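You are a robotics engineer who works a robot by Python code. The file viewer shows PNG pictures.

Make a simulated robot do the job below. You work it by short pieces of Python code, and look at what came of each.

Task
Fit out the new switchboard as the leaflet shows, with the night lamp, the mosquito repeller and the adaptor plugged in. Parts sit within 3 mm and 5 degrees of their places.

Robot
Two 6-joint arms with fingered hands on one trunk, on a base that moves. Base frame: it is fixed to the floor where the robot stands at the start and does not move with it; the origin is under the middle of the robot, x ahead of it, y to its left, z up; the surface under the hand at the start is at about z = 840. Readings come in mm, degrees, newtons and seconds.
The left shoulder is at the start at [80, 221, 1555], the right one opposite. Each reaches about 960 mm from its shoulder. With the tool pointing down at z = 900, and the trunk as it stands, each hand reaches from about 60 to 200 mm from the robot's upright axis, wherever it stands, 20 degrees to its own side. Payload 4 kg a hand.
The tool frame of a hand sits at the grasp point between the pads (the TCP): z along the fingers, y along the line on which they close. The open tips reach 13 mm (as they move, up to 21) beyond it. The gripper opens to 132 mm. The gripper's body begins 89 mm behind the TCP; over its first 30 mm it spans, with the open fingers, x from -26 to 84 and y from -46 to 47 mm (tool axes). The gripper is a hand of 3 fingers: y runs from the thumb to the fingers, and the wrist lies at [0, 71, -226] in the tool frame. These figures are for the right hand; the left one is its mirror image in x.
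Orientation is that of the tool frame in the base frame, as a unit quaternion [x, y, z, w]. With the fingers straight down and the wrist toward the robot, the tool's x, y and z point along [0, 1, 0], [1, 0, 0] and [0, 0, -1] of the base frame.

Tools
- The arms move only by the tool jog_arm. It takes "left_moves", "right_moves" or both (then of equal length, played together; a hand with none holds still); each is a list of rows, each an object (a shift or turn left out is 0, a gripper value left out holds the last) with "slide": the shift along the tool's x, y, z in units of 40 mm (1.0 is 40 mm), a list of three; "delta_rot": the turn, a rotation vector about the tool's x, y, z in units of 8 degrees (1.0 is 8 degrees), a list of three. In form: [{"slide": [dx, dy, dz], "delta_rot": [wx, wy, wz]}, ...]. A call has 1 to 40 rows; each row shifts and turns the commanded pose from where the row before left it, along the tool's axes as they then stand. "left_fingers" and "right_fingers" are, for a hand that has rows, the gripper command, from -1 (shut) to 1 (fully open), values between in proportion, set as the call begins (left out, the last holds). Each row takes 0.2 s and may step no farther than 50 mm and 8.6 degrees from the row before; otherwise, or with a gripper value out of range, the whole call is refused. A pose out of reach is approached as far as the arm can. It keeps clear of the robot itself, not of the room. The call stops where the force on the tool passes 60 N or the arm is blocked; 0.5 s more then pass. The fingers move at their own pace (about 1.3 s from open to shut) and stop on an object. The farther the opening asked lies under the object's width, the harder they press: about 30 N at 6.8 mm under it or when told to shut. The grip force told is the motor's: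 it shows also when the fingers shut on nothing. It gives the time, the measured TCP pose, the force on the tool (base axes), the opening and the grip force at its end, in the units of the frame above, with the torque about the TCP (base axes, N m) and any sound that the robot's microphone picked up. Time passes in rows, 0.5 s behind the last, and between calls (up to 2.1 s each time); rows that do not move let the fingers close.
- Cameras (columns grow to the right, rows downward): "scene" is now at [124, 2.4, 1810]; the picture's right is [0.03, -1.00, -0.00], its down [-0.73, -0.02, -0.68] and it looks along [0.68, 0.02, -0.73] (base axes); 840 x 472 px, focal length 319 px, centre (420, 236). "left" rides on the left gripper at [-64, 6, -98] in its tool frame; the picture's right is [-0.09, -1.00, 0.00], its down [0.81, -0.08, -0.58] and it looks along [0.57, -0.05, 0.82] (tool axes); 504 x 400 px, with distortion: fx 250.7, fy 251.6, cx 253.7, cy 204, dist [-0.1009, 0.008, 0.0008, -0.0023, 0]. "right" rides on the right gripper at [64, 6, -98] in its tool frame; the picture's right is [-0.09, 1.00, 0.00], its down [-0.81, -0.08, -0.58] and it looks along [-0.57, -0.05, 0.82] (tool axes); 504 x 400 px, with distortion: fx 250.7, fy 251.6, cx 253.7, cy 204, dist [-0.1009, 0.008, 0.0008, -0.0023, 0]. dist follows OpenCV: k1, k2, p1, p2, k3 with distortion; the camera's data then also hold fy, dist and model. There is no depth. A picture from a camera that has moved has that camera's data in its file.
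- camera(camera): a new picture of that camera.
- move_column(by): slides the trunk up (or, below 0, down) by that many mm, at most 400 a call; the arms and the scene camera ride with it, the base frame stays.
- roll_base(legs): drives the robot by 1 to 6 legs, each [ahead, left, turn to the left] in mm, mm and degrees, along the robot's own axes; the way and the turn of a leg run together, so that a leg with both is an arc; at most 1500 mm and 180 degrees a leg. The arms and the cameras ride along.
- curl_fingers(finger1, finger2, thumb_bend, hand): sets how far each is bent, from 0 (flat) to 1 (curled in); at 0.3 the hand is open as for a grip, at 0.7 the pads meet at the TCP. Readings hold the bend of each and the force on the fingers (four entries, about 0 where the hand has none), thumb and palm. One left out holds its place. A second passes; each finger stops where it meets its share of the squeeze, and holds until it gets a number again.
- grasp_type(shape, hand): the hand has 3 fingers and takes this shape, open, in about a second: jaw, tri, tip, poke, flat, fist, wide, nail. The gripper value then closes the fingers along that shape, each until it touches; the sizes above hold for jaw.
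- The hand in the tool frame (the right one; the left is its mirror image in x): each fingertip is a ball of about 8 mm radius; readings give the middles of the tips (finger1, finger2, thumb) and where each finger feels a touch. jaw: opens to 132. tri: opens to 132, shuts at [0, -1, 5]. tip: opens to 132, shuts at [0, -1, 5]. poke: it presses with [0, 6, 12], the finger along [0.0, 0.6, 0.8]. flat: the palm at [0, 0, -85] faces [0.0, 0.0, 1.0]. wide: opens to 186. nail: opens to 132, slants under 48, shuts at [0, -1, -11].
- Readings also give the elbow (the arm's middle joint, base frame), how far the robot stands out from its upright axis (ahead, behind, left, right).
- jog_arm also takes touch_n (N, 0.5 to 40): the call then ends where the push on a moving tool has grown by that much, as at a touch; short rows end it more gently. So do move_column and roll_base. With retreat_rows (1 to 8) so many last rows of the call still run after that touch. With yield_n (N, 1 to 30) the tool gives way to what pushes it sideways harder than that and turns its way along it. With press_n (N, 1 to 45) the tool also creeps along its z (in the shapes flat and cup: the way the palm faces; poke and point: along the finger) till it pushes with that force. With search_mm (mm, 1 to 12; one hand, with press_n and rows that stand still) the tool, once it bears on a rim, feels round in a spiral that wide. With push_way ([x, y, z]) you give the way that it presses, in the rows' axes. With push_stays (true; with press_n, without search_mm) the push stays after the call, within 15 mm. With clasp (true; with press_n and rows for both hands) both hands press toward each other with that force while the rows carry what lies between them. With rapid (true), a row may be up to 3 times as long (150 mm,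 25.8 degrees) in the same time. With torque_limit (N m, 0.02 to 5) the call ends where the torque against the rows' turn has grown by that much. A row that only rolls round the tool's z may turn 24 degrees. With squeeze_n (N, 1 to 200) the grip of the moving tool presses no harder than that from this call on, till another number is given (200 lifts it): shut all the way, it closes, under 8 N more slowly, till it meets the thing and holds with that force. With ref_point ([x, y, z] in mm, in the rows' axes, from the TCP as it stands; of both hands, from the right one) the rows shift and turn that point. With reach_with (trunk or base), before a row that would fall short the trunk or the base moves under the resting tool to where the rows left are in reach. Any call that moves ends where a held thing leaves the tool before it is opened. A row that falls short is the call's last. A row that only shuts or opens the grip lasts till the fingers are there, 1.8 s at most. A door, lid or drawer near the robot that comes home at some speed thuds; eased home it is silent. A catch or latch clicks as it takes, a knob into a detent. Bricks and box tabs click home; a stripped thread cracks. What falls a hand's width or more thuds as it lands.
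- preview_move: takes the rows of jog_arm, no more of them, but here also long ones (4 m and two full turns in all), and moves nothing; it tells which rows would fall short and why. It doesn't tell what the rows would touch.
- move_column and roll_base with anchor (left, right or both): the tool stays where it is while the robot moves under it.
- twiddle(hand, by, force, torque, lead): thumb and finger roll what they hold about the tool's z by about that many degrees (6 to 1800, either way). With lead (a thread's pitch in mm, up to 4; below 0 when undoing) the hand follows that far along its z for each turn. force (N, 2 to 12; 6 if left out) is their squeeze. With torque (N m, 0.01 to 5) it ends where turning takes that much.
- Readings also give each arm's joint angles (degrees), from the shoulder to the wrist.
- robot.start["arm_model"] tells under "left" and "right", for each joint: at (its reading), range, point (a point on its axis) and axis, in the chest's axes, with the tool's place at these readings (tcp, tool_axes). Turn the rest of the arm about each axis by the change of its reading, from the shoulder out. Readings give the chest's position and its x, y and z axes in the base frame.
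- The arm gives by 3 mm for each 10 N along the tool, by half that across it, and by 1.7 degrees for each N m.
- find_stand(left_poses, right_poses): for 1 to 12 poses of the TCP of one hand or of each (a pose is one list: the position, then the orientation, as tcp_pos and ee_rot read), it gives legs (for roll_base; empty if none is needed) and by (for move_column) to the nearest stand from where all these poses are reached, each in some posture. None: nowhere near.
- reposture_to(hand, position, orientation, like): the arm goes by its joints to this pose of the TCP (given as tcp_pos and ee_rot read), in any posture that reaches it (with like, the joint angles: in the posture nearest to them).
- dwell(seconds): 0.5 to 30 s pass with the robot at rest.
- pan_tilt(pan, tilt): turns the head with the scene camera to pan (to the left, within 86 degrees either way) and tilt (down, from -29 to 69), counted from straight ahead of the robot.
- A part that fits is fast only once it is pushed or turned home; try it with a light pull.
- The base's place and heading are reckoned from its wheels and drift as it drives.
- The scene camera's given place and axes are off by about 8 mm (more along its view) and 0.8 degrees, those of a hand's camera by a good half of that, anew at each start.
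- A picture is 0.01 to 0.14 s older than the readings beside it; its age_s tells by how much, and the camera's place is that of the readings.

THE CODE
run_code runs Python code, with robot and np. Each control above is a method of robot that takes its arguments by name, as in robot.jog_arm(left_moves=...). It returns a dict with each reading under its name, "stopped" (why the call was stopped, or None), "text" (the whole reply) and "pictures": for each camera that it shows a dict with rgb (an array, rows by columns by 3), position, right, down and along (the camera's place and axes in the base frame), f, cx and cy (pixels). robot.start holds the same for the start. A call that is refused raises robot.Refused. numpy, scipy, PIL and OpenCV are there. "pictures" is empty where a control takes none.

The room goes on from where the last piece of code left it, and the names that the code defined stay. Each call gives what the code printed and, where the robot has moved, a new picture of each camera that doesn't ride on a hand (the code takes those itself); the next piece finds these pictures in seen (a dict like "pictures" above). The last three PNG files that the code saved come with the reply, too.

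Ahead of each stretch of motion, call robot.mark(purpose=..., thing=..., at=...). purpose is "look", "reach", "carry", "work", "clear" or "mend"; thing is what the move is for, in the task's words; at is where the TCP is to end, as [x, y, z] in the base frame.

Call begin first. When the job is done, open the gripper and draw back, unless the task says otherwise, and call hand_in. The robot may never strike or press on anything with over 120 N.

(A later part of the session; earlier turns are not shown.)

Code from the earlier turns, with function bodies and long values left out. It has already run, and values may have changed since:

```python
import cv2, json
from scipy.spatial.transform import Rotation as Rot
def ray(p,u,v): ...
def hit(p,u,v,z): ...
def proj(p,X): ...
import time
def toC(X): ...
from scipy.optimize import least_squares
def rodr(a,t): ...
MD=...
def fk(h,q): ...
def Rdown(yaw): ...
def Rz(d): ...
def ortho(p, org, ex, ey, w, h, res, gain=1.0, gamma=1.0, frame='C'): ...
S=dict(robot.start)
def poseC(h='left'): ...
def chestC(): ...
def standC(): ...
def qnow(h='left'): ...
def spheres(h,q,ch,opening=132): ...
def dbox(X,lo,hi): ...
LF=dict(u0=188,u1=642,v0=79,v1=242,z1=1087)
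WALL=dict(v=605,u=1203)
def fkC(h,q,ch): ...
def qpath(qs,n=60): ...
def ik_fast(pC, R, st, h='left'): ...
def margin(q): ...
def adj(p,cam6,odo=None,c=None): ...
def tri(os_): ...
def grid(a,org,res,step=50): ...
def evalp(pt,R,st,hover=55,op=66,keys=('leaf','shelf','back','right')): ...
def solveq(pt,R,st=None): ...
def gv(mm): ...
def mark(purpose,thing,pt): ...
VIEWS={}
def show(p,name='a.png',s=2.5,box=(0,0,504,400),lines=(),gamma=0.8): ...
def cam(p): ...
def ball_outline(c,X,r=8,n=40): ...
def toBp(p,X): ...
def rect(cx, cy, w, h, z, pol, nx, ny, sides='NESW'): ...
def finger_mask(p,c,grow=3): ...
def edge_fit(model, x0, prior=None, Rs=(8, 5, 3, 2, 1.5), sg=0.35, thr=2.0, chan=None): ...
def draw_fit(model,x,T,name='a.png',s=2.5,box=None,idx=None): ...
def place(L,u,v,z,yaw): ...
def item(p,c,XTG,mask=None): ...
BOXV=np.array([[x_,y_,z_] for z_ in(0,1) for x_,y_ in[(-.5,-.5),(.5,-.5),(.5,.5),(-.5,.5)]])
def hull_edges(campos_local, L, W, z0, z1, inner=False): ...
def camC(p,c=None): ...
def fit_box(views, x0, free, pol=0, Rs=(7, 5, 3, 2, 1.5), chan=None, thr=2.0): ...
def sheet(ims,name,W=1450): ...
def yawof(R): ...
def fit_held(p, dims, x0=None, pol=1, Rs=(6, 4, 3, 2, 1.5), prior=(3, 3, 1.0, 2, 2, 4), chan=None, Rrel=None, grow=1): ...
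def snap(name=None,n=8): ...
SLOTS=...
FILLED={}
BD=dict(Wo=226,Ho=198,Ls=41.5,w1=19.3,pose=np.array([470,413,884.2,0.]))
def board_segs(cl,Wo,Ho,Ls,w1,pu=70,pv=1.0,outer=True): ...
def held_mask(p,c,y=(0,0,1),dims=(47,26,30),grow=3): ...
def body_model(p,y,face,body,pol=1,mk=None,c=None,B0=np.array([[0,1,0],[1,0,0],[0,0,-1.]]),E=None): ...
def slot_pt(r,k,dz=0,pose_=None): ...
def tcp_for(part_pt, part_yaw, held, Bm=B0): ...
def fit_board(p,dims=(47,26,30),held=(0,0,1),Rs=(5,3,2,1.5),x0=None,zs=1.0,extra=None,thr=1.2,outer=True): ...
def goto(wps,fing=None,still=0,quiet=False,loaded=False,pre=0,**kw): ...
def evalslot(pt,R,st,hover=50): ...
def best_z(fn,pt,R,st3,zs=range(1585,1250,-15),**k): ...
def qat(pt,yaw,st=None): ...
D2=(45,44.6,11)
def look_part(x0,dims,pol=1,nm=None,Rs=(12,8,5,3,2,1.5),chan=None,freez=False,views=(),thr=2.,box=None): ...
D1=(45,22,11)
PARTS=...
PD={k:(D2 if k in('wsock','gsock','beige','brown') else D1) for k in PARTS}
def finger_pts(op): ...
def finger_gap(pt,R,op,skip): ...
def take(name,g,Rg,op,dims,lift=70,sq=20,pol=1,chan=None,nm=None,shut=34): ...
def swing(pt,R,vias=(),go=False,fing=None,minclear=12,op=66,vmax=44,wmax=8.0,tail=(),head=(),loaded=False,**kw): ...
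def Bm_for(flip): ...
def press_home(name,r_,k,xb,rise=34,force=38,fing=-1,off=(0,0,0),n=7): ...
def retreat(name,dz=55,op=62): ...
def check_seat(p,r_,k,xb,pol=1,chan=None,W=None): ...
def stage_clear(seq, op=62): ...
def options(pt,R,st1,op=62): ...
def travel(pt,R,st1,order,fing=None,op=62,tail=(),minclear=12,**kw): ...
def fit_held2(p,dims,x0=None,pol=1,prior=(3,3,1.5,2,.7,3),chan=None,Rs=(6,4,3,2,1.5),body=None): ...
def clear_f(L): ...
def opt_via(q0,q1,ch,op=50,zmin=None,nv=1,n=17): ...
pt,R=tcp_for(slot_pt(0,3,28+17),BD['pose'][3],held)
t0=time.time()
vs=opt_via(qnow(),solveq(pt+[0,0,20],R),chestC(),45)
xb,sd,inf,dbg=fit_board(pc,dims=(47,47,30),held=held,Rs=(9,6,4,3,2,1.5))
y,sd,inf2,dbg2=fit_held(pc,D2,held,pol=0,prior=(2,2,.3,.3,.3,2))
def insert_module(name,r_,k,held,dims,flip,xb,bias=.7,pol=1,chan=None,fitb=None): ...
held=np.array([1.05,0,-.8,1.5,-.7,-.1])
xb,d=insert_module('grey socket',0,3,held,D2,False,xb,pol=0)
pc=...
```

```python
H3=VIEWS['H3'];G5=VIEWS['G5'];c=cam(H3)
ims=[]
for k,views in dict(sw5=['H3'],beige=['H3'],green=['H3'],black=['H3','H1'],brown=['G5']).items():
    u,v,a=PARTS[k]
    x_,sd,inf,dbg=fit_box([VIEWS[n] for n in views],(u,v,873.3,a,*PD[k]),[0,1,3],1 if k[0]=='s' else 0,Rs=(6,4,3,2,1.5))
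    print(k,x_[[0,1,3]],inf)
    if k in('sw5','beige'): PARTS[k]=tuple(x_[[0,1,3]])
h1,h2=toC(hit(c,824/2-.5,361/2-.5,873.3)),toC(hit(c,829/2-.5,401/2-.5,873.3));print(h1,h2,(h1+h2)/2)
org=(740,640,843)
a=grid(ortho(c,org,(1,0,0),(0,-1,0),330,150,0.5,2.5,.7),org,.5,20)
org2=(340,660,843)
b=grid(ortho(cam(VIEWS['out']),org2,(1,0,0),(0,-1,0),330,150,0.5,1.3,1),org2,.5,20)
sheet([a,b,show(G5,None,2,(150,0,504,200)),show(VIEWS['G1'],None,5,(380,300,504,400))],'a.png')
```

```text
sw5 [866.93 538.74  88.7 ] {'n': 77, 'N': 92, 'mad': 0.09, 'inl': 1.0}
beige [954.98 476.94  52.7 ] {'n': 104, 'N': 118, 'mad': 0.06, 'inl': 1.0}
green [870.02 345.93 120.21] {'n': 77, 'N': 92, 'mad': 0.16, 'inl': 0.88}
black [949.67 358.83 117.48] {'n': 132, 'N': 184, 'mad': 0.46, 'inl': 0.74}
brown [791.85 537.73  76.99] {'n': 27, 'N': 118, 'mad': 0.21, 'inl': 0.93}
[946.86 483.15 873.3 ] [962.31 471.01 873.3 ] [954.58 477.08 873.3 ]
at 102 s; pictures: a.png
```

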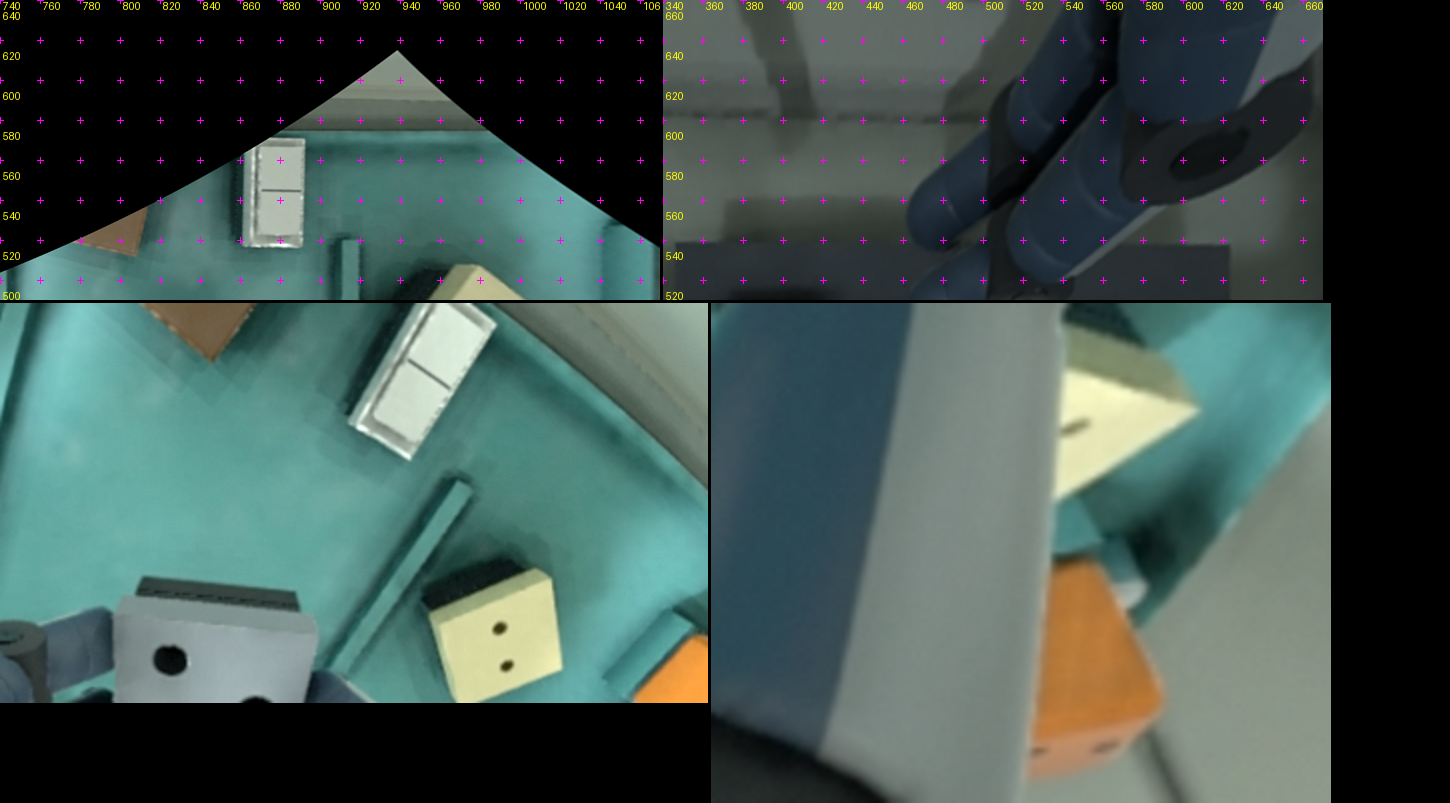

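```python
def tool_hit(p,u,v,xp):
    c=cam(p);R=Rot.from_quat(p['S']['left_ee_rot']).as_matrix();t=np.array(p['S']['left_tcp_pos'])
    o=R.T@(c['position']-t);d=R.T@ray(c,u,v);return o+d*(xp-o[0])/d[0]
for nm,p,pts in [('68',VIEWS['H1'],[(172,548),(318,420),(1075,670)]),('41',VIEWS['B1'],[(225,535),(385,415),(1035,658)]),('132',VIEWS['L4'],[(147,552),(212,422),(1075,668)])]:
    print(nm,[tool_hit(p,u/2.5-.5,v/2.5-.5,x_).round(1).tolist() for (u,v),x_ in zip(pts,(-22,-21,-11))])
show(VIEWS['H3'],'a.png',2,lines=[(ball_outline(cam(H3),Rot.from_quat(H3['S']['left_ee_rot']).as_matrix()@np.array(X[:3])+H3['S']['left_tcp_pos'],X[3]),(255,255,0)) for X in [(-12,50,-18,10),(-12,50,-42,12),(-12,40,-65,12),(0,-50,-18,10),(0,-57,-42,12),(0,-45,-65,12)]])
```

```text
68 [[-22.0, 53.4, -49.1], [-21.0, 50.8, -16.2], [-11.0, -58.3, -47.7]]
41 [[-22.0, 48.7, -46.1], [-21.0, 41.3, -13.0], [-11.0, -53.2, -45.8]]
132 [[-22.0, 55.8, -50.2], [-21.0, 66.3, -19.1], [-11.0, -58.5, -47.3]]
at 102 s; pictures: a.png
```

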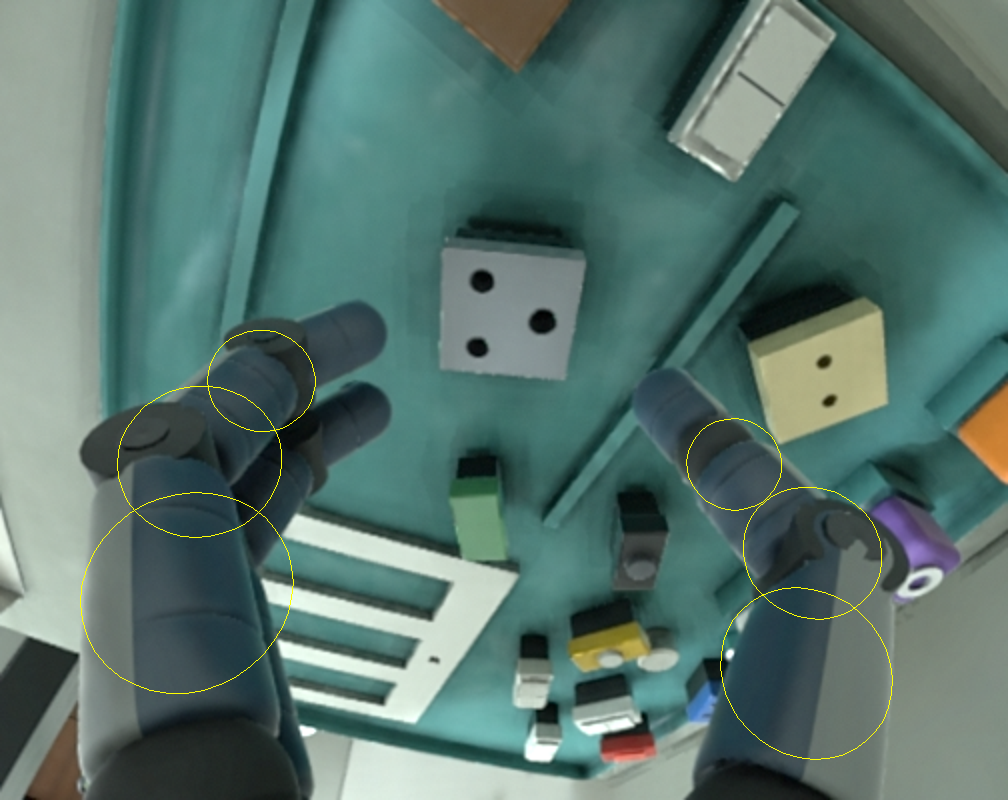

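```python
def spheres(h,q,ch,opening=132):
    p,R,pts,axs=fk(h,q);L=[]
    for t in np.linspace(0.2,1,6): L.append((*(pts[1]+t*(pts[3]-pts[1])),55,0))
    L.append((*pts[3],76,1))
    for t in np.linspace(0,1,11): L.append((*(pts[4]+t*(pts[5]-pts[4])),46 if t<.25 else 38,2))
    L.append((*pts[5],56,3))
    for t in (50,85,120): L.append((*(pts[5]-axs[6]*t*(1 if h=='left' else -1)),38,4))
    sx=-1 if h=='left' else 1
    for x,y,z,r in [(0,0,-115,36),(0,22,-100,28),(0,-22,-100,28),(sx*66,6,-104,24)]: L.append((*(p+R@[x,y,z]),r,5))
    o=opening/2+8
    for x_,sg,km in[(-12,1,0),(12,1,0),(0,-1,5)]:
        for y,z,r in [(o,4.5,8.5),(min(o*.72+21,68),-15,11),(min(o*.34+39,56)+km,-48,14),(38+km,-72,14)]: L.append((*(p+R@[x_,sg*y,z]),r,6))
    L=np.array(L);L[:,:3]=L[:,:3]@ch[1].T+ch[0]
    return L
WALL.update(v=590)
def Rt(yaw,tilt=0):  # tilt>0: wrist leans toward the camera's side (tool -x)
    return Rdown(yaw)@rodr([0,1,0],np.radians(tilt))
print(Rt(0,10)@[0,70,-226])
def table(stands,picks,slots):
    for st3 in stands:
        t=[]
        for nm,yaw,tl in picks:
            ok=best_z(evalp,(*PARTS[nm][:2],874),Rt(yaw,tl),st3,op=58)
            ok=[o for o in ok if o[0][0]>=min(20,max(x[0][0] for x in ok))]
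            if ok: t.append('%s@%d:%d(%d)'%(nm,yaw,ok[0][1],ok[0][0][0]))
        s_=[]
        for r_,k,yaw,tl in slots:
            ok=best_z(evalslot,slot_pt(r_,k,12),Rt(yaw,tl),st3,zs=range(1585,1400,-10))
            if ok and max(ok)[0][0]>=15: s_.append('%d%d@%d:%d(%d)'%(r_,k,yaw,max(ok)[1],max(ok)[0][0]))
        print(st3,'\n  P',' '.join(t),'\n  S',' '.join(s_))
picks=[('sw2',292,0),('sw3',232,0),('sw4',288,0),('sw5',359,10),('red',221,0),('black',297,0),('green',300,0),('yellow',236,0),('blue',289,12),('beige',233,0),('brown',347,8)]
slots=[(0,0,0,0)]+[(r_,k,0,0) for r_ in(1,2) for k in range(5)]+[(0,0,180,0),(2,3,90,10),(2,3,270,10),(1,3,90,10),(1,3,270,10),(2,1,0,12),(2,1,180,12)]
table([(u_,v_,17.5) for u_ in(480,560,640,720,790) for v_ in(-342,-380)],picks,slots)
```

```text
[ 70.   -39.24 222.57]
(480, -342, 17.5) 
  P sw2@292:1525(121) sw3@232:1525(79) sw4@288:1510(66) red@221:1495(16) black@297:1420(121) green@300:1525(108) yellow@236:1540(124) blue@289:1390(34) 
  S 12@0:1585(25) 13@0:1575(32) 14@0:1535(30) 21@0:1585(19) 22@0:1585(31) 23@0:1565(32) 24@0:1525(31) 21@180:1575(32)
(480, -380, 17.5) 
  P sw2@292:1510(121) sw3@232:1510(79) sw4@288:1495(66) red@221:1480(16) black@297:1360(123) green@300:1480(134) yellow@236:1510(138) blue@289:1345(34) 
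  S 11@0:1585(28) 12@0:1565(31) 13@0:1535(24) 14@0:1485(17) 20@0:1585(17) 21@0:1575(28) 22@0:1545(21) 23@0:1515(15) 00@180:1585(21)
(560, -342, 17.5) 
  P sw2@292:1585(121) sw3@232:1585(79) sw4@288:1585(66) red@221:1585(16) black@297:1510(126) green@300:1585(98) yellow@236:1585(138) blue@289:1510(34) brown@347:1345(27) 
  S 12@0:1585(24) 13@0:1585(41) 14@0:1545(39) 22@0:1585(24) 23@0:1585(41) 24@0:1545(40) 00@180:1585(23) 21@180:1565(30)
(560, -380, 17.5) 
  P sw2@292:1585(121) sw3@232:1585(79) sw4@288:1585(66) red@221:1570(16) black@297:1480(131) green@300:1555(116) yellow@236:1585(123) blue@289:1480(34) 
  S 00@0:1585(15) 11@0:1585(27) 12@0:1565(30) 13@0:1535(22) 14@0:1485(15) 21@0:1585(27) 22@0:1565(30) 23@0:1535(23) 24@0:1485(15) 00@180:1555(20) 13@270:1585(15)
(640, -342, 17.5) 
  P sw2@292:1585(121) sw3@232:1585(79) sw4@288:1585(66) sw5@359:1330(31) red@221:1585(16) black@297:1585(83) green@300:1585(157) blue@289:1585(34) beige@233:1495(54) brown@347:1420(28) 
  S 11@0:1585(17) 12@0:1585(29) 13@0:1565(29) 14@0:1525(28) 21@0:1585(15) 22@0:1585(25) 23@0:1585(42) 24@0:1545(41) 13@270:1585(15) 21@180:1545(29)
(640, -380, 17.5) 
  P sw2@292:1585(121) sw3@232:1585(79) sw4@288:1585(66) red@221:1585(16) black@297:1540(130) green@300:1585(138) blue@289:1570(34) beige@233:1435(54) brown@347:1330(27) 
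  S 00@0:1585(25) 10@0:1585(15) 11@0:1575(26) 12@0:1555(28) 13@0:1525(22) 14@0:1475(15) 21@0:1585(28) 22@0:1565(31) 23@0:1535(24) 24@0:1485(17) 23@270:1585(16) 13@270:1565(17)
(720, -342, 17.5) 
  P sw2@292:1585(121) sw3@232:1585(79) sw4@288:1585(66) sw5@359:1405(32) black@297:1585(131) green@300:1585(180) blue@289:1585(34) beige@233:1540(55) brown@347:1450(28) 
  S 00@0:1585(27) 11@0:1585(28) 12@0:1565(26) 13@0:1545(29) 14@0:1495(18) 20@0:1585(16) 21@0:1585(27) 22@0:1585(41) 23@0:1565(40) 24@0:1525(41) 23@270:1585(16)
(720, -380, 17.5) 
  P sw2@292:1585(121) sw4@288:1585(66) sw5@359:1315(31) black@297:1585(125) green@300:1585(179) blue@289:1585(34) beige@233:1480(54) brown@347:1375(28) 
  S 00@0:1545(18) 10@0:1575(20) 11@0:1555(26) 12@0:1525(17) 13@0:1495(15) 20@0:1585(22) 21@0:1575(34) 22@0:1545(31) 23@0:1525(33) 24@0:1465(23)
(790, -342, 17.5) 
  P sw2@292:1585(121) sw4@288:1585(66) sw5@359:1435(32) black@297:1585(130) green@300:1585(180) yellow@236:1585(137) blue@289:1585(33) beige@233:1555(55) brown@347:1465(28) 
  S 10@0:1585(27) 11@0:1555(24) 12@0:1535(22) 13@0:1505(20) 20@0:1585(30) 21@0:1585(43) 22@0:1565(50) 23@0:1545(51) 24@0:1495(48) 21@0:1585(15)
(790, -380, 17.5) 
  P sw2@292:1585(121) sw4@288:1585(66) sw5@359:1360(32) black@297:1585(130) green@300:1585(181) yellow@236:1585(137) blue@289:1585(33) beige@233:1510(55) brown@347:1405(28) 
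  S 10@0:1545(18) 11@0:1515(15) 20@0:1575(32) 21@0:1555(40) 22@0:1525(41) 23@0:1495(38) 24@0:1435(35) 21@0:1585(18)
at 102 s; pictures: none, as the robot has not moved
```

```python
def px(s): return lambda x,y:(x/s-.5,y/s-.5)
c4,c1,c3_,cg=cam(VIEWS['L4']),cam(VIEWS['H1']),cam(VIEWS['H3']),cam(VIEWS['G1'])
f25,f2=px(2.5),px(2)
print('knob',toC(tri([(c4,f25(539,209)),(c1,f25(556,833)),(c3_,f2(659,657))])))
print('cap1',toC(tri([(c4,f25(465,178)),(c1,f25(619,868))])))
print('lamp top',toC(tri([(c4,f25(418,304)),(c1,f25(718,932))])))
print('ring',toC(tri([(c4,f25(414,385)),(c1,f25(878,906)),(c3_,f2(921,583))])))
for z in(860,866,872): print('cap2',toC(hit(cg,380+(1130-711)/5-.5,300+(592-303)/5-.5,z)))
PARTS['knob']=(1023,254,0);PD['knob']=(26,26,0);PARTS['cap1']=(1074,281,0);PD['cap1']=(13,13,0)
u,v,a=PARTS['sw3'];print(finger_gap(np.array([u,v,874.]),Rdown(a+180),60,'sw3'),evalp((u,v,874),Rdown(a+180),standC()))
vs=opt_via(qnow(),solveq((u,v,925),Rdown(a+180)),chestC(),60,zmin=925)
swing((u,v,925),Rdown(a+180),vias=vs,op=60)
```

```text
knob [1033.51  263.3   859.7 ]
cap1 [1084.92  286.73  857.67]
lamp top [1063.53  343.06  902.98]
ring [1059.84  425.22  899.44]
cap2 [1076.21  547.4   860.  ]
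cap2 [1057.21  537.4   866.  ]
cap2 [1038.22  527.4   872.  ]
[(-6.7, 'sw4'), (13.8, 'blue')] ((78, 'right'), [13, 20, 0, 62, -19, -46, -149])
({'leaf': (35, 2), 'shelf': (107, 0), 'counter': (72, 6), 'back': (57, 6), 'right': (89, 6)}, 928, 19)
19 [[400, 459, 961], [526, 483, 973], [654, 477, 978], [775, 440, 974], [884, 377, 964], [975, 290, 948]] every row is in reach
at 102 s; pictures: scene
```

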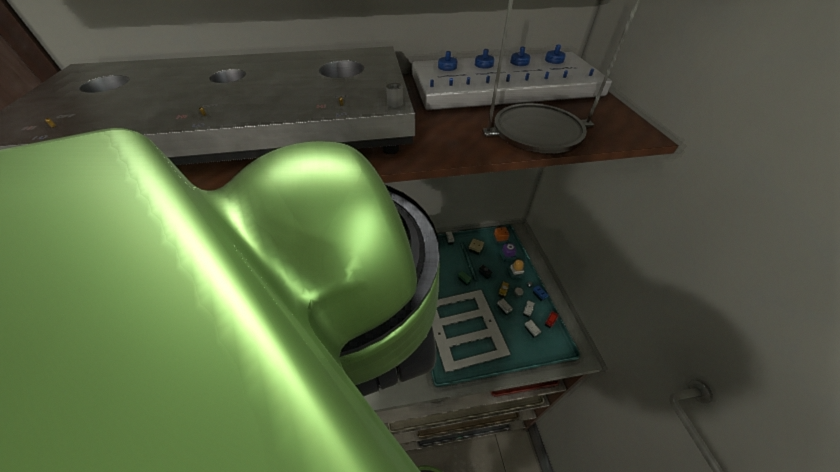

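```python
PARTS['knob']=(1033.5,263,0);PARTS['cap1']=(1085,287,0);PARTS['cap2']=(1083,551,0);PD['cap2']=(13,13,0)
PARTS['lamp']=(1060,343,0);PD['lamp']=(42,42,0);PARTS['rep']=(1060,425,0);PD['rep']=(42,42,0);PARTS['ada']=(1060,507,0);PD['ada']=(46,46,0)
TOPZ=dict(knob=861,cap1=859,cap2=859,lamp=905,rep=900,ada=900)
def finger_gap(pt,R,op,skip):
    F=finger_pts(op);X=F[:,:3]@R.T+pt;out=[]
    for k,(u,v,a) in PARTS.items():
        if k==skip: continue
        L,W,_=PD[k];Y=(X-[u,v,0])@Rz(a)
        out.append((round(float((dbox(Y,[-L/2,-W/2,845],[L/2,W/2,TOPZ.get(k,874.5)])-F[:,3]).min()),1),k))
    return sorted(out)[:2]
for nm,yaw,tl in picks:
    print(nm,[finger_gap(np.array([*PARTS[nm][:2],874.]),Rt(yaw,tl),op if nm!='sw5' else op-22,nm) for op in(60,54)])
```

```text
sw2 [[(9.9, 'yellow'), (17.1, 'sw3')], [(10.4, 'yellow'), (17.6, 'sw3')]]
sw3 [[(-6.9, 'sw4'), (14.4, 'blue')], [(-5.3, 'sw4'), (16.1, 'blue')]]
sw4 [[(6.3, 'sw3'), (27.8, 'sw2')], [(7.6, 'sw3'), (29.8, 'sw2')]]
sw5 [[(8.9, 'brown'), (35.7, 'beige')], [(10.6, 'brown'), (37.6, 'beige')]]
red [[(6.9, 'sw4'), (38.7, 'sw3')], [(8.5, 'sw4'), (38.2, 'sw3')]]
black [[(12.7, 'yellow'), (45.6, 'beige')], [(14.8, 'yellow'), (46.6, 'beige')]]
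green [[(41.6, 'black'), (65.3, 'yellow')], [(41.8, 'black'), (67.4, 'yellow')]]
yellow [[(-5.1, 'sw2'), (17.9, 'lamp')], [(-2.9, 'sw2'), (19.5, 'lamp')]]
blue [[(3.5, 'cap1'), (15.7, 'red')], [(4.2, 'cap1'), (17.8, 'red')]]
beige [[(39.9, 'black'), (42.9, 'ada')], [(41.3, 'black'), (44.3, 'ada')]]
brown [[(10.2, 'sw5'), (89.6, 'beige')], [(12.0, 'sw5'), (91.9, 'beige')]]
at 102 s; pictures: none, as the robot has not moved
```

```python
u,v,a=PARTS['sw4'];st1=(720,-344,17.5,1584)
o=options((u,v,925),Rdown(a+180),st1)
print(evalslot(slot_pt(0,0,12),Rdown(0),st1),evalslot(slot_pt(0,0,12),Rdown(0),(712,-344,17.5,1584)),evalslot(slot_pt(0,0,12),Rdown(0),(726,-348,17.5,1584)))
```

```text
ABC {'leaf': 0, 'shelf': 108, 'back': 76, 'right': 67, 'low': -43}
ACB {'leaf': 0, 'shelf': 108, 'back': 76, 'right': 67, 'low': -43}
BAC {'leaf': 36, 'shelf': 107, 'back': 75, 'right': 67, 'low': -43}
BCA {'leaf': 36, 'shelf': 59, 'back': 75, 'right': 67, 'low': 17}
CAB {'leaf': 36, 'shelf': 60, 'back': 76, 'right': 67, 'low': 17}
CBA {'leaf': 36, 'shelf': 59, 'back': 75, 'right': 67, 'low': 17}
q [ 11.  -3.   0.  90. -40. -81. -96.] base (36, 107)
((28, 'leaf'), [101, 32, 0, 36, -44, -55, -97]) ((25, 'leaf'), [100, 31, 0, 38, -43, -56, -97]) None
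at 102 s; pictures: none, as the robot has not moved
```

```python
st1=(715,-344,17.5,1584)
mark('reach','white switch',(u,v,874))
travel((u,v,925),Rdown(a+180),st1,'CBA',fing=gv(57))
xx,p=look_part((u,v,873.3,a),D1,pol=1,nm='H4',freez=True)
print(evalslot(slot_pt(0,0,12),Rdown(0),standC()))
```

```text
t 103.0 stop None pC [ 405.91  457.59 1019.1 ] q [81.7, 32.9, 0.0, 56.3, -39.4, -83.7, -97.1] F [0.5, 0.4, 0.3] T [-0.02, -0.03, 0.02] open 61.7 grip 0.1 stand [ 554.4  -345.91   17.29 1583.  ]
t 105.2 stop None pC [ 561.23  461.16 1020.  ] q [81.7, 32.9, 0.0, 56.3, -39.5, -83.7, -97.1] F [-0.1, -0.1, -0.5] T [-0.02, 0.03, -0.01] open 61.9 grip 0.0 stand [ 714.27 -349.17   17.19 1581.8 ]
({'leaf': (103, 2), 'shelf': (62, 1), 'counter': (69, 6), 'back': (75, 3), 'right': (74, 3)}, 927, 25)
t 109.6 stop None pC [1024.36  126.5   923.7 ] q [10.5, -2.1, 0.0, 88.7, -40.0, -80.8, -95.6] F [0.0, 0.3, 0.0] T [0.0, 0.01, 0.01] open 56.9 grip 0.1 stand [ 714.2  -349.1    17.19 1582.7 ]
part [1022.86  128.29  874.14  107.54] [0.1  0.06 0.24 0.18] {'n': 92, 'N': 92, 'mad': 0.17, 'inl': 1.0}
None
at 110 s; pictures: scene, a.png
```

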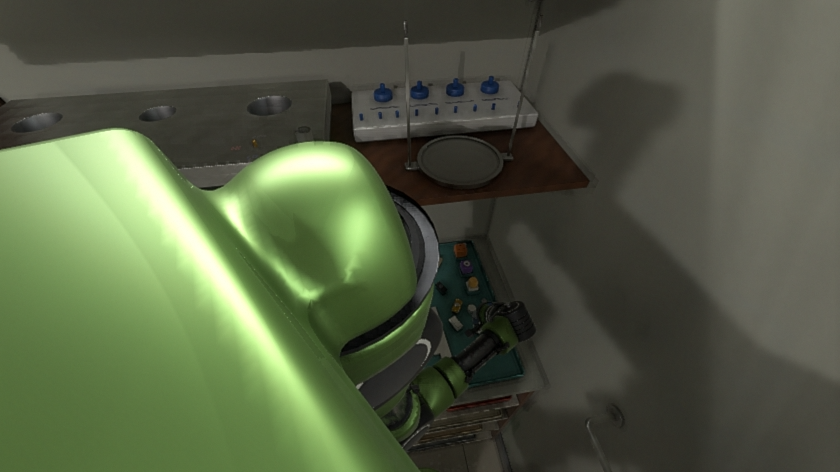

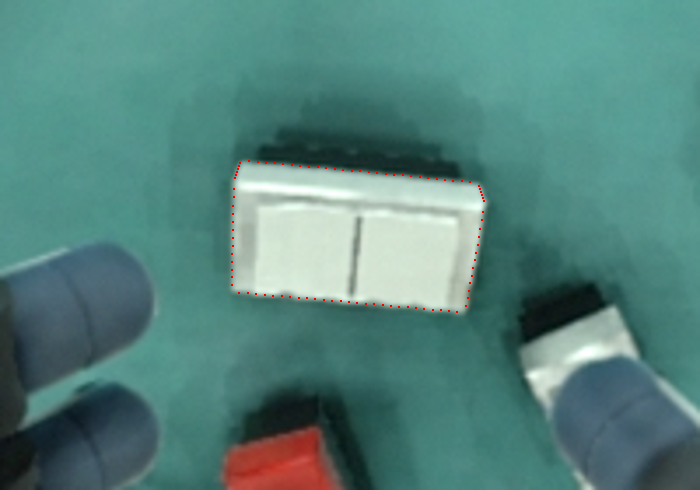

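```python
def evalslot(pt,R,st,hover=45):
    pt=np.array(pt)+[0,0,3];q=ik_fast(pt-[0,0,14],R,st)
    if q is None or q[3]<23: return None
    return evalp(pt,R,st,hover=hover,op=56)
print(evalslot(slot_pt(0,0,12),Rdown(0),standC()),ik_fast(slot_pt(0,0,1),Rdown(0),standC()))
def lift_check(name,dest,dims,lift=70,pol=1,chan=None,nm=None,x0=None):
    p,R=poseC();mark('carry',name,dest)
    goto([(p+[0,0,10],R,1),(p+[0,0,lift*.55],R,1),(p+[0,0,lift],R,1)],quiet=True)
    p2=snap(nm);y,sd,inf,dbg=fit_held2(p2,dims,x0,pol=pol,chan=chan);print('held',y,sd,inf,'open',S['left_opening'])
    draw_fit(*dbg,'a.png',s=3,box=(160,115,350,250));return y,p2
def plan_carry(r_,k,held,flip=False,st=None):
    pt,R=tcp_for(slot_pt(r_,k,28+18),BD['pose'][3]+(180 if flip else 0),held)
    vs=opt_via(qnow(),solveq(pt+[0,0,20],R),chestC(),45,zmin=942)
    swing(pt+[0,0,20],R,vias=vs,tail=[(pt,R)],op=45);return pt,R,vs
g=np.array([xx[0],xx[1],874.2]);Rg=Rdown(xx[3]+180)
take('white switch',g,Rg,57,D1)
held,_=lift_check('white switch',slot_pt(0,0,12),D1,nm='G6');del PARTS['sw4']
pt,R,vs=plan_carry(0,0,held)
```

```text
((28, 'leaf'), [101, 32, 0, 36, -43, -56, -97]) [100.85  35.09   0.    27.92 -46.05 -51.89 -92.16]
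t 110.7 stop None pC [1022.4  127.   873. ] q [10.5, 0.0, 0.0, 77.9, -41.1, -74.3, -90.6] F [0.7, -0.3, -0.3] T [0.03, -0.02, 0.0] open 56.9 grip 0.0 stand [ 714.2  -349.1    17.29 1582.7 ]
at [-0.76 -0.55 -2.18]
t 111.9 stop None pC [1022.47  126.93  872.8 ] q [10.5, -0.1, 0.0, 77.9, -41.1, -74.3, -90.6] F [-0.9, 0.0, -0.1] T [0.02, -0.03, 0.0] open 42.5 grip 20.4 stand [ 714.2  -349.1    17.29 1582.7 ]
  tips [[-12.6, 29.0, 5.4], [12.3, 29.3, 5.5], [0.4, -27.3, 3.1]] ff [8.7, 8.4, 0.0, 0.1, 17.3, 0.1]
held [0.18 0.18 0.13 0.64 0.47 1.05] [0.11 0.11 0.15 0.34 0.17 0.23] {'n': 117, 'N': 159, 'mad': 0.08, 'inl': 0.99} open 41.8
({'leaf': (43, 2), 'shelf': (108, 1), 'counter': (83, 6), 'back': (156, 3), 'right': (73, 3)}, 942, 6)
18 [[1017, 124, 943], [949, 220, 943], [858, 297, 942], [750, 350, 942], [631, 378, 943], [506, 381, 945]] every row is in reach
at 113 s; pictures: scene, a.png
```

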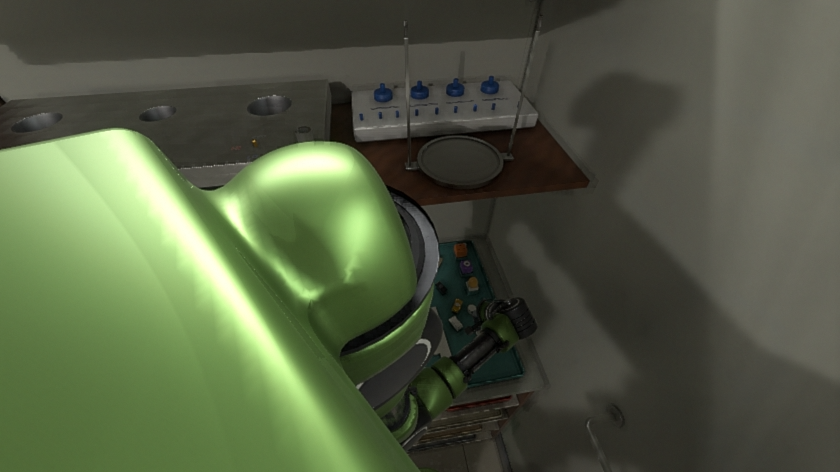

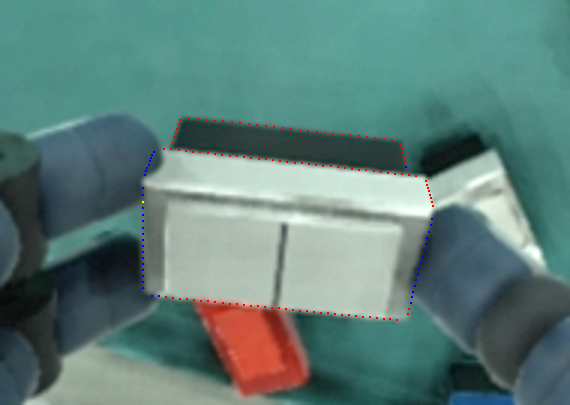

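```python
def do_carry(name,r_,k,pt,R,vs,held,dims,pol=1,chan=None):
    mark('carry',name,slot_pt(r_,k,12))
    swing(pt+[0,0,20],R,vias=vs,tail=[(pt,R)],op=45,go=True)
    pc=snap('hov');xb,sd,inf,dbg=fit_board(pc,dims=(47,dims[1]+3,30),held=held,Rs=(9,6,4,3,2,1.5));print('board',xb,sd,inf)
    y,sd,inf2,dbg2=fit_held(pc,dims,held,pol=pol,chan=chan,prior=(2,2,.3,.3,.3,2));print('held',y,inf2)
    draw_fit(*dbg,'b.png',s=1.8,box=(0,0,504,330));return xb,inf,y
xb,inf,y=do_carry('white switch',0,0,pt,R,vs,held,D1)
```

```text
({'leaf': (43, 2), 'shelf': (108, 1), 'counter': (83, 6), 'back': (156, 3), 'right': (73, 3)}, 942, 6)
t 117.3 stop None pC [401.55 353.67 926.8 ] q [101.3, 27.0, 0.0, 50.6, -39.1, -63.1, -104.0] F [-0.7, -0.1, 0.7] T [0.0, 0.02, 0.0] open 41.8 grip 20.1 stand [ 714.2  -349.1    17.19 1582.3 ]
board [470.42 411.75 884.5   -0.34] [0.16 0.09 0.11 0.03] {'n': 166, 'N': 376, 'mad': 0.21, 'inl': 0.87}
held [0.47 0.18 0.14 0.69 0.39 1.27] {'n': 73, 'N': 122, 'mad': 0.1, 'inl': 0.99}
at 117 s; pictures: scene, b.png
```

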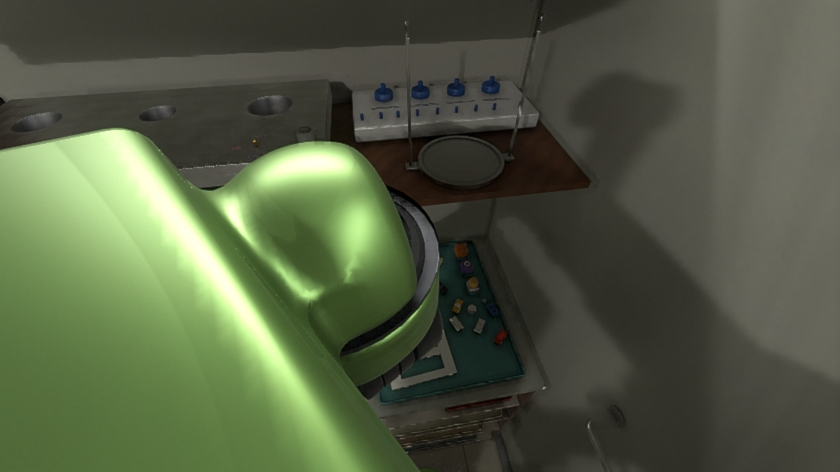

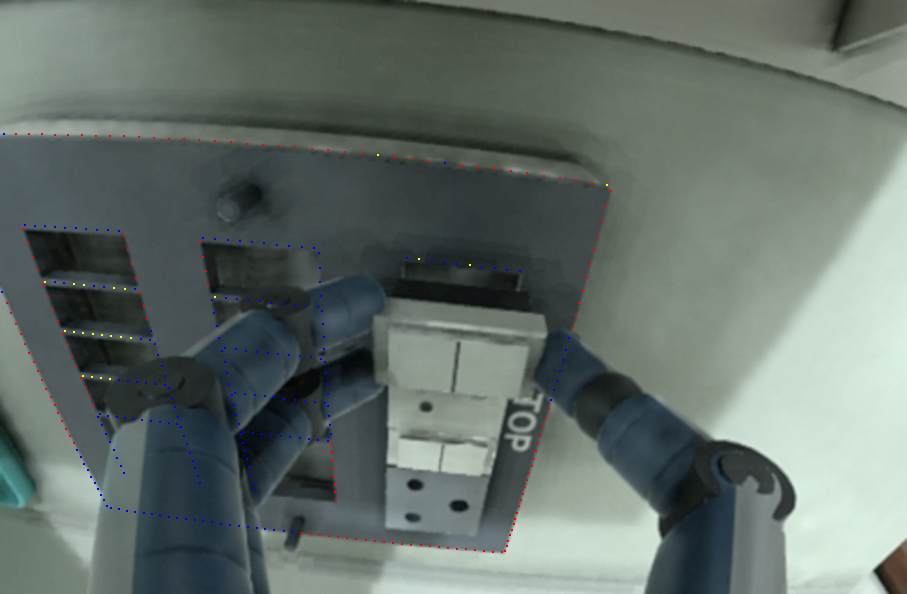

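```python
VIEWS['hov00']=VIEWS['hov'];FS=dict(FILLED)
def board_mask(p,c,x0,dims,held):
    mk=held_mask(p,c,held,dims) if dims else finger_mask(p,c)
    for (r,k),hh in FILLED.items():
        y,n=SLOTS[r][k];V=(BOXV*[46,22.5*n+1,hh]+[(r-1)*70,y,0])@Rz(x0[3]).T+x0[:3];uv=proj(c,toBp(p,V))
        if np.abs(uv).max()<900:
            m=np.zeros_like(mk);cv2.fillConvexPoly(m,cv2.convexHull(uv.round().astype(np.int32)),1);mk=mk|cv2.dilate(m,np.ones((7,7),np.uint8))
    return mk
vv=[('hov00',(47,25,30),(470.4,411.9,884.5,-.3)),('B1',(47,26,30),(470.2,412.6,884.4,-.3)),('B7',None,(470.8,413.2,884.4,-.3)),('B8',(47,47,30),(472.2,412.6,885.1,-.3))]
cs=[cam(VIEWS[n]) for n,_,_ in vv];mks=[board_mask(VIEWS[n],c,np.array(x0),d,(1,0,1)) for (n,d,x0),c in zip(vv,cs)]
cls=[camC(VIEWS[n])-np.array(x0[:3]) for n,_,x0 in vv]
def mB(x): return [item(VIEWS[n],adj(c,np.r_[0,0,0,x[9+6*i:11+6*i],0]),place(board_segs(cl,*x[:4],pv=x[4]),*x[5+6*i:9+6*i]),mk) for i,((n,_,_),c,mk,cl) in enumerate(zip(vv,cs,mks,cls))]
x0=np.r_[225.4,195.2,41.6,20.2,1,np.concatenate([np.r_[v[2],0,0] for v in vv])]
xB,sd,inf,T=edge_fit(mB,x0,lambda x:np.concatenate([x[9+6*i:11+6*i]/.1 for i in range(4)]),Rs=(4,3,2,1.5),thr=1.2)
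np.set_printoptions(precision=3);print(xB[:5],sd[:5]);np.set_printoptions(precision=2);print(xB[5:].reshape(4,6),inf)
draw_fit(mB,xB,T,'a.png',s=3.6,box=(0,50,370,320),idx=[0])
```

```text
Traceback (most recent call last):
  File "code64", line 15, in <module>
    xB,sd,inf,T=edge_fit(mB,x0,lambda x:np.concatenate([x[9+6*i:11+6*i]/.1 for i in range(4)]),Rs=(4,3,2,1.5),thr=1.2)
                ~~~~~~~~^^^^^^^^^^^^^^^^^^^^^^^^^^^^^^^^^^^^^^^^^^^^^^^^^^^^^^^^^^^^^^^^^^^^^^^^^^^^^^^^^^^^^^^^^^^^^^
  File "code24", line 61, in edge_fit
    so=least_squares(rr_,x,max_nfev=15);x=so.x
  File "code24", line 60, in rr_
    r=rs(x);z=r[:nd]/fs;r[:nd]=np.sign(z)*fs*np.sqrt(np.log1p(z*z));return r
  File "code24", line 56, in rs
    r=[(((proj(m[1],m[2])-f)*nrm).sum(1))[ok]/sg for m,(f,nrm,ok) in zip(model(x),T)]
          ~~~~~~~~~~~~~~~^~
ValueError: operands could not be broadcast together with shapes (376,2) (346,2)
at 117 s; pictures: none, as the robot has not moved
```

```python
def board_segs(cl,Wo,Ho,Ls,w1,pu=70,pv=1.0,outer=True):
    L=[]
    for r,sl in SLOTS.items():
        for k,(y0,n) in enumerate(sl):
            if (r,k) in FILLED: continue
            x_=(r-1)*pu;y=y0*pv;w=w1+22.5*(n-1)*pv;sd='';w0=19.5+22.5*(n-1);x0=(r-1)*70
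            if cl[1]<y0-w0/2+4: sd+='S'
            if cl[1]>y0+w0/2-4: sd+='N'
            if cl[0]<x0-21+4: sd+='W'
            if cl[0]>x0+21-4: sd+='E'
            if cl[0]<x0-21-25: sd+='E'
            if cl[0]>x0+21+25: sd+='W'
            L+=rect(x_,y,Ls,w,0,0,10,4*n,sd)
    if outer: L+=rect(0,0,Wo,Ho,0,-1,45,40)
    return L
xB,sd,inf,T=edge_fit(mB,x0,lambda x:np.concatenate([x[9+6*i:11+6*i]/.1 for i in range(4)]),Rs=(4,3,2,1.5),thr=1.2)
np.set_printoptions(precision=3);print(xB[:5],sd[:5]);np.set_printoptions(precision=2);print(xB[5:].reshape(4,6),inf)
draw_fit(mB,xB,T,'a.png',s=3.6,box=(0,50,370,320),idx=[0])
```

```text
[225.585 196.899  41.533  17.951   0.998] [0.135 0.171 0.04  0.14  0.001]
[[470.35 413.04 884.56  -0.31  -0.1   -0.09]
 [470.11 412.14 884.48  -0.25  -0.    -0.05]
 [470.96 412.54 884.33  -0.34   0.05  -0.13]
 [472.24 413.28 885.1   -0.28   0.01  -0.  ]] {'n': 773, 'N': 1424, 'mad': 0.1, 'inl': 0.98}
at 117 s; pictures: a.png
```

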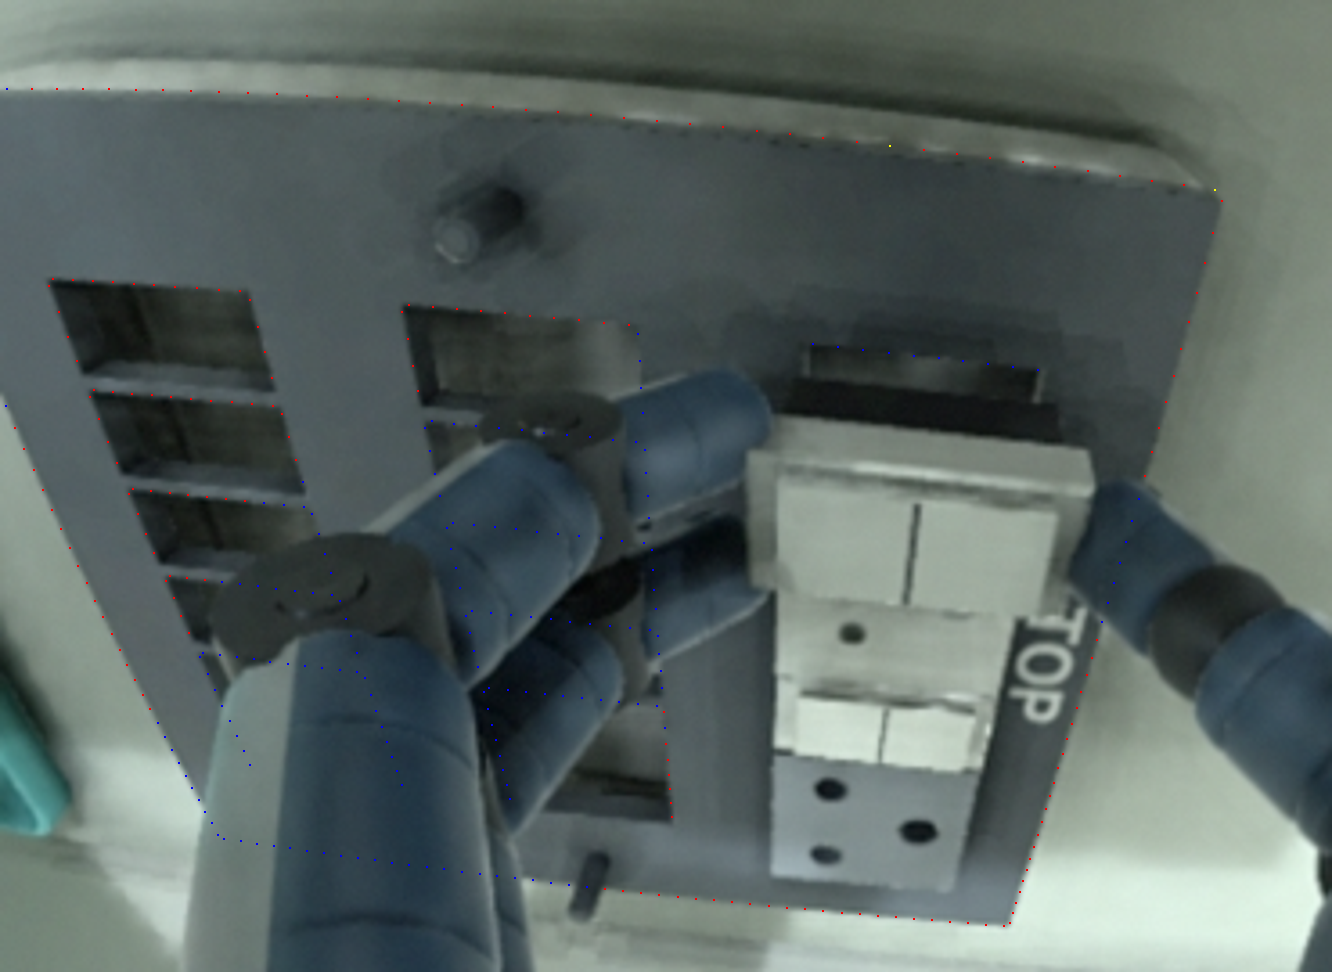

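```python
_bs=board_segs
def board_segs(cl,Wo,Ho,Ls,w1,pu=70,pv=1.0,outer=True,t=8.):
    L=_bs(cl,Wo,Ho,Ls,w1,pu,pv,False)
    if outer:
        for k,vis in dict(S=cl[1]<-97.6,N=cl[1]>97.6,W=cl[0]<-112.7,E=cl[0]>112.7).items():
            L+=rect(0,0,Wo,Ho,-t if vis else 0,-1,45,40,k)
    return L
for w1 in(19.2,):
  def mB(x): return [item(VIEWS[n],adj(c,np.r_[0,0,0,x[9+6*i:11+6*i],0]),place(board_segs(cl,x[0],x[1],x[2],x[3],t=x[4]),*x[5+6*i:9+6*i]),mk) for i,((n,_,_),c,mk,cl) in enumerate(zip(vv,cs,mks,cls))]
  x0=np.r_[225.4,195.2,41.6,w1,8,np.concatenate([np.r_[v[2],0,0] for v in vv])]
  xB,sd,inf,T=edge_fit(mB,x0,lambda x:np.r_[np.concatenate([x[9+6*i:11+6*i]/.1 for i in range(4)]),(x[4]-8)/.3],Rs=(4,3,2,1.5),thr=1.2)
  print(xB[:5],sd[:5]);print(xB[5:].reshape(4,6),inf)
pc=VIEWS['hov00'];c=cam(pc);f=lambda x,y:(x/3.6-.5,50+y/3.6-.5)
print('stud base',toC(hit(c,*f(503,207),884.5)),toC(hit(c,*f(598,860),884.5)))
for z in(898,901,904): print(z,toC(hit(c,*f(457,241),z)),toC(hit(c,*f(581,913),z)))
```

```text
[225.7  195.58  41.56  19.43   8.  ] [0.12 0.15 0.04 0.15 0.3 ]
[[470.34 413.97 884.56  -0.33  -0.13  -0.08]
 [470.14 412.93 884.31  -0.24   0.    -0.03]
 [470.98 413.39 884.28  -0.34   0.02  -0.13]
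 [472.23 412.44 885.05  -0.27  -0.02  -0.02]] {'n': 770, 'N': 1424, 'mad': 0.09, 'inl': 0.98}
stud base [470.   329.51 884.5 ] [470.95 497.45 884.5 ]
898 [471.68 331.24 898.  ] [471.92 501.76 898.  ]
901 [470.14 330.26 901.  ] [470.38 496.87 901.  ]
904 [468.6  329.27 904.  ] [468.83 491.98 904.  ]
at 117 s; pictures: none, as the robot has not moved
```

```python
BD.update(Wo=225.7,Ho=195.6,Ls=41.6,w1=19.4)
xb,sd,inf,dbg=fit_board(VIEWS['hov00'],dims=(47,25,30),held=held,x0=(470.3,414,884.5,-.3),Rs=(4,3,2,1.5));print(xb,inf)
BD['pose']=np.array([470.2,413.3,884.4,-.3])
held=(held+y)/2
def finish(name,r_,k,held,dims,xb,flip=False,pol=1,rise=33,hh=14,op=60,**kw):
    xb,d=insert_module(name,r_,k,held,dims,flip,xb,pol=pol)
    assert d[2]<7,'not in the slot'
    ok=press_home(name,r_,k,xb,rise=rise,**kw)
    assert ok,'no snap'
    retreat(name,op=op);FILLED[(r_,k)]=hh
    pc=snap('out%d%d'%(r_,k));show(pc,'c.png',2,(100,30,420,300));return xb
xb=finish('white switch',0,0,held,D1,xb)
```

```text
[470.19 413.88 884.36  -0.3 ] {'n': 186, 'N': 376, 'mad': 0.11, 'inl': 1.0}
board [469.59 413.02 884.68  -0.33] {'n': 191, 'N': 376, 'mad': 0.1, 'inl': 0.99}
err [ 0.38 -0.15  1.53] yawerr 0.07
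t 121.6 stop stopped in row 7 (left hand): the force on the tool changed by as much as was asked; the commanded pose now lies on the row's line, as far along as the tool got pC [401.06 355.53 901.1 ] q [101.2, 30.7, 0.0, 39.5, -41.6, -57.7, -98.8] F [1.5, -2.0, 1.2] T [-0.03, -0.06, -0.06] open 41.0 grip 19.3 stand [ 714.27 -349.17   17.19 1583.1 ]
  >> stopped in row 7 (left hand): the force on the tool changed by as much as was asked; the commanded pose now lies on the row's line, as far along as the tool got
board [470.26 412.67 884.3   -0.37] {'n': 165, 'N': 376, 'mad': 0.1, 'inl': 0.99} part-seat [-0.17  0.43  6.49]
risen to 33.304487007579496
t 127.0 stop None pC [391.01 357.26 907.5 ] q [101.3, 32.0, 0.0, 37.6, -43.2, -56.2, -98.4] F [-13.5, 2.1, 36.4] T [-0.45, -0.05, -0.06] open 22.0 grip 30.0 stand [ 714.13 -349.17   17.29 1583.3 ]
  >> heard: snap
  tips [[-12.2, 32.7, 4.7], [12.7, 6.5, -1.2], [0.2, -7.4, 0.9]] [28.3, 0.0, 0.1, 0.0, 59.4, 0.0] tcp above frame 23.204487007579473
cmd offset [  9.92  -0.54 -18.62]
t 128.3 stop None pC [391.48 358.65 961.6 ] q [101.7, 26.1, 0.0, 57.7, -38.0, -66.8, -109.2] F [-0.5, -0.5, 1.1] T [-0.02, 0.01, 0.04] open 59.7 grip 0.1 stand [ 714.13 -349.17   17.29 1583.  ]
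at 128 s; pictures: scene, a.png, c.png
```

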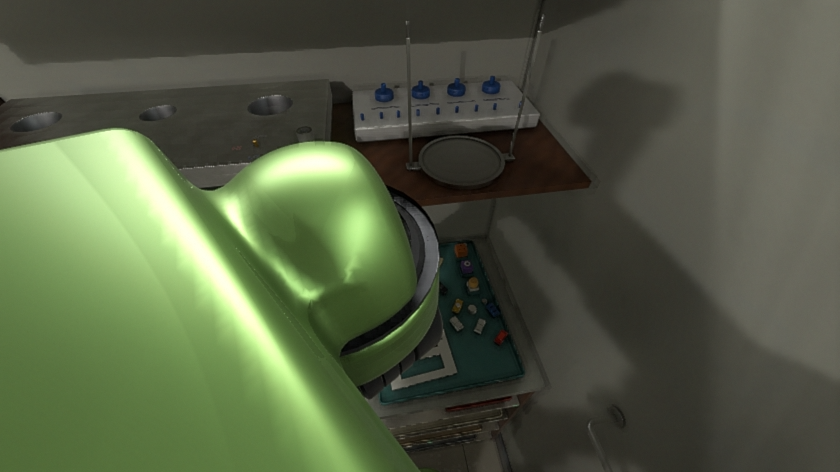

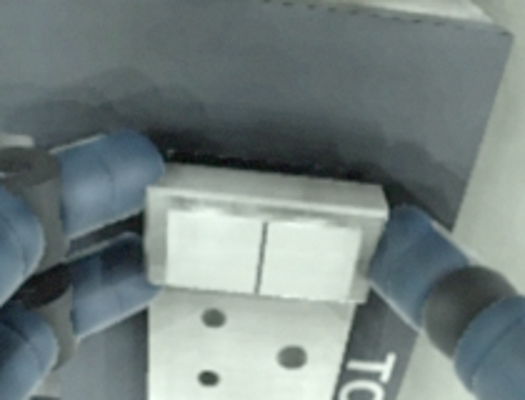

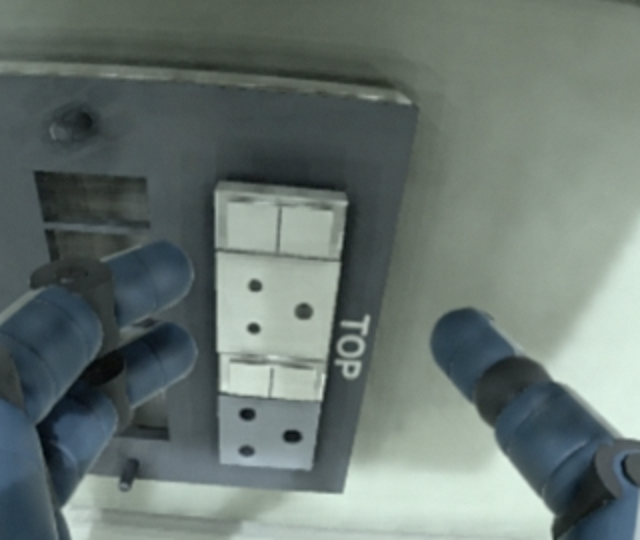

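```python
xb_,sd,inf,_=fit_board(VIEWS['out00'],dims=None);print(xb_,inf)
u,v,a=PARTS['brown'];print(u,v,a)
for z in(1460,1450,1440,1430):
  for tl in(0,4): print(z,tl,evalp((u,v,874),Rt(a+270,tl),(*standC()[:3],z),op=58))
for st3 in[(720,-342,17.5),(760,-342,17.5),(790,-342,17.5),(790,-360,22),(790,-365,28),(720,-370,17.5)]:
    print(st3,[(yaw,max(best_z(evalslot,slot_pt(2,3,12),Rt(yaw,6),st3,zs=range(1585,1400,-10)) or [0])) for yaw in(270,90)])
st1=(*standC()[:3],1440)
o=options((u,v-2,925),Rt(a+270,0),st1)
```

```text
[471.1  413.65 884.17  -0.23] {'n': 210, 'N': 366, 'mad': 0.1, 'inl': 0.97}
790.7770473530262 541.6700604560408 77.61516508295168
1460 0 None
1460 4 None
1450 0 None
1450 4 None
1440 0 None
1440 4 None
1430 0 None
1430 4 None
(720, -342, 17.5) [(270, ((16, 'leaf'), 1585, [97, 25, 0, 48, 31, -41, 140])), (90, 0)]
(760, -342, 17.5) [(270, ((24, 'leaf'), 1585, [101, 29, 0, 40, 36, -40, 132])), (90, 0)]
(790, -342, 17.5) [(270, 0), (90, 0)]
(790, -360, 22) [(270, ((22, 'leaf'), 1565, [97, 33, 0, 38, 35, -41, 133])), (90, 0)]
(790, -365, 28) [(270, ((25, 'leaf'), 1575, [88, 33, 0, 36, 35, -38, 135])), (90, 0)]
(720, -370, 17.5) [(270, ((25, 'leaf'), 1585, [96, 32, 0, 36, 34, -36, 137])), (90, 0)]
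AC {'leaf': 42, 'shelf': -58, 'back': 9, 'right': 252, 'low': 17}
CA {'leaf': -49, 'shelf': 76, 'back': 9, 'right': 252, 'low': -88}
q [ 61.  54.   0.  26. -40. -82. -84.] base (41, 113)
at 128 s; pictures: none, as the robot has not moved
```

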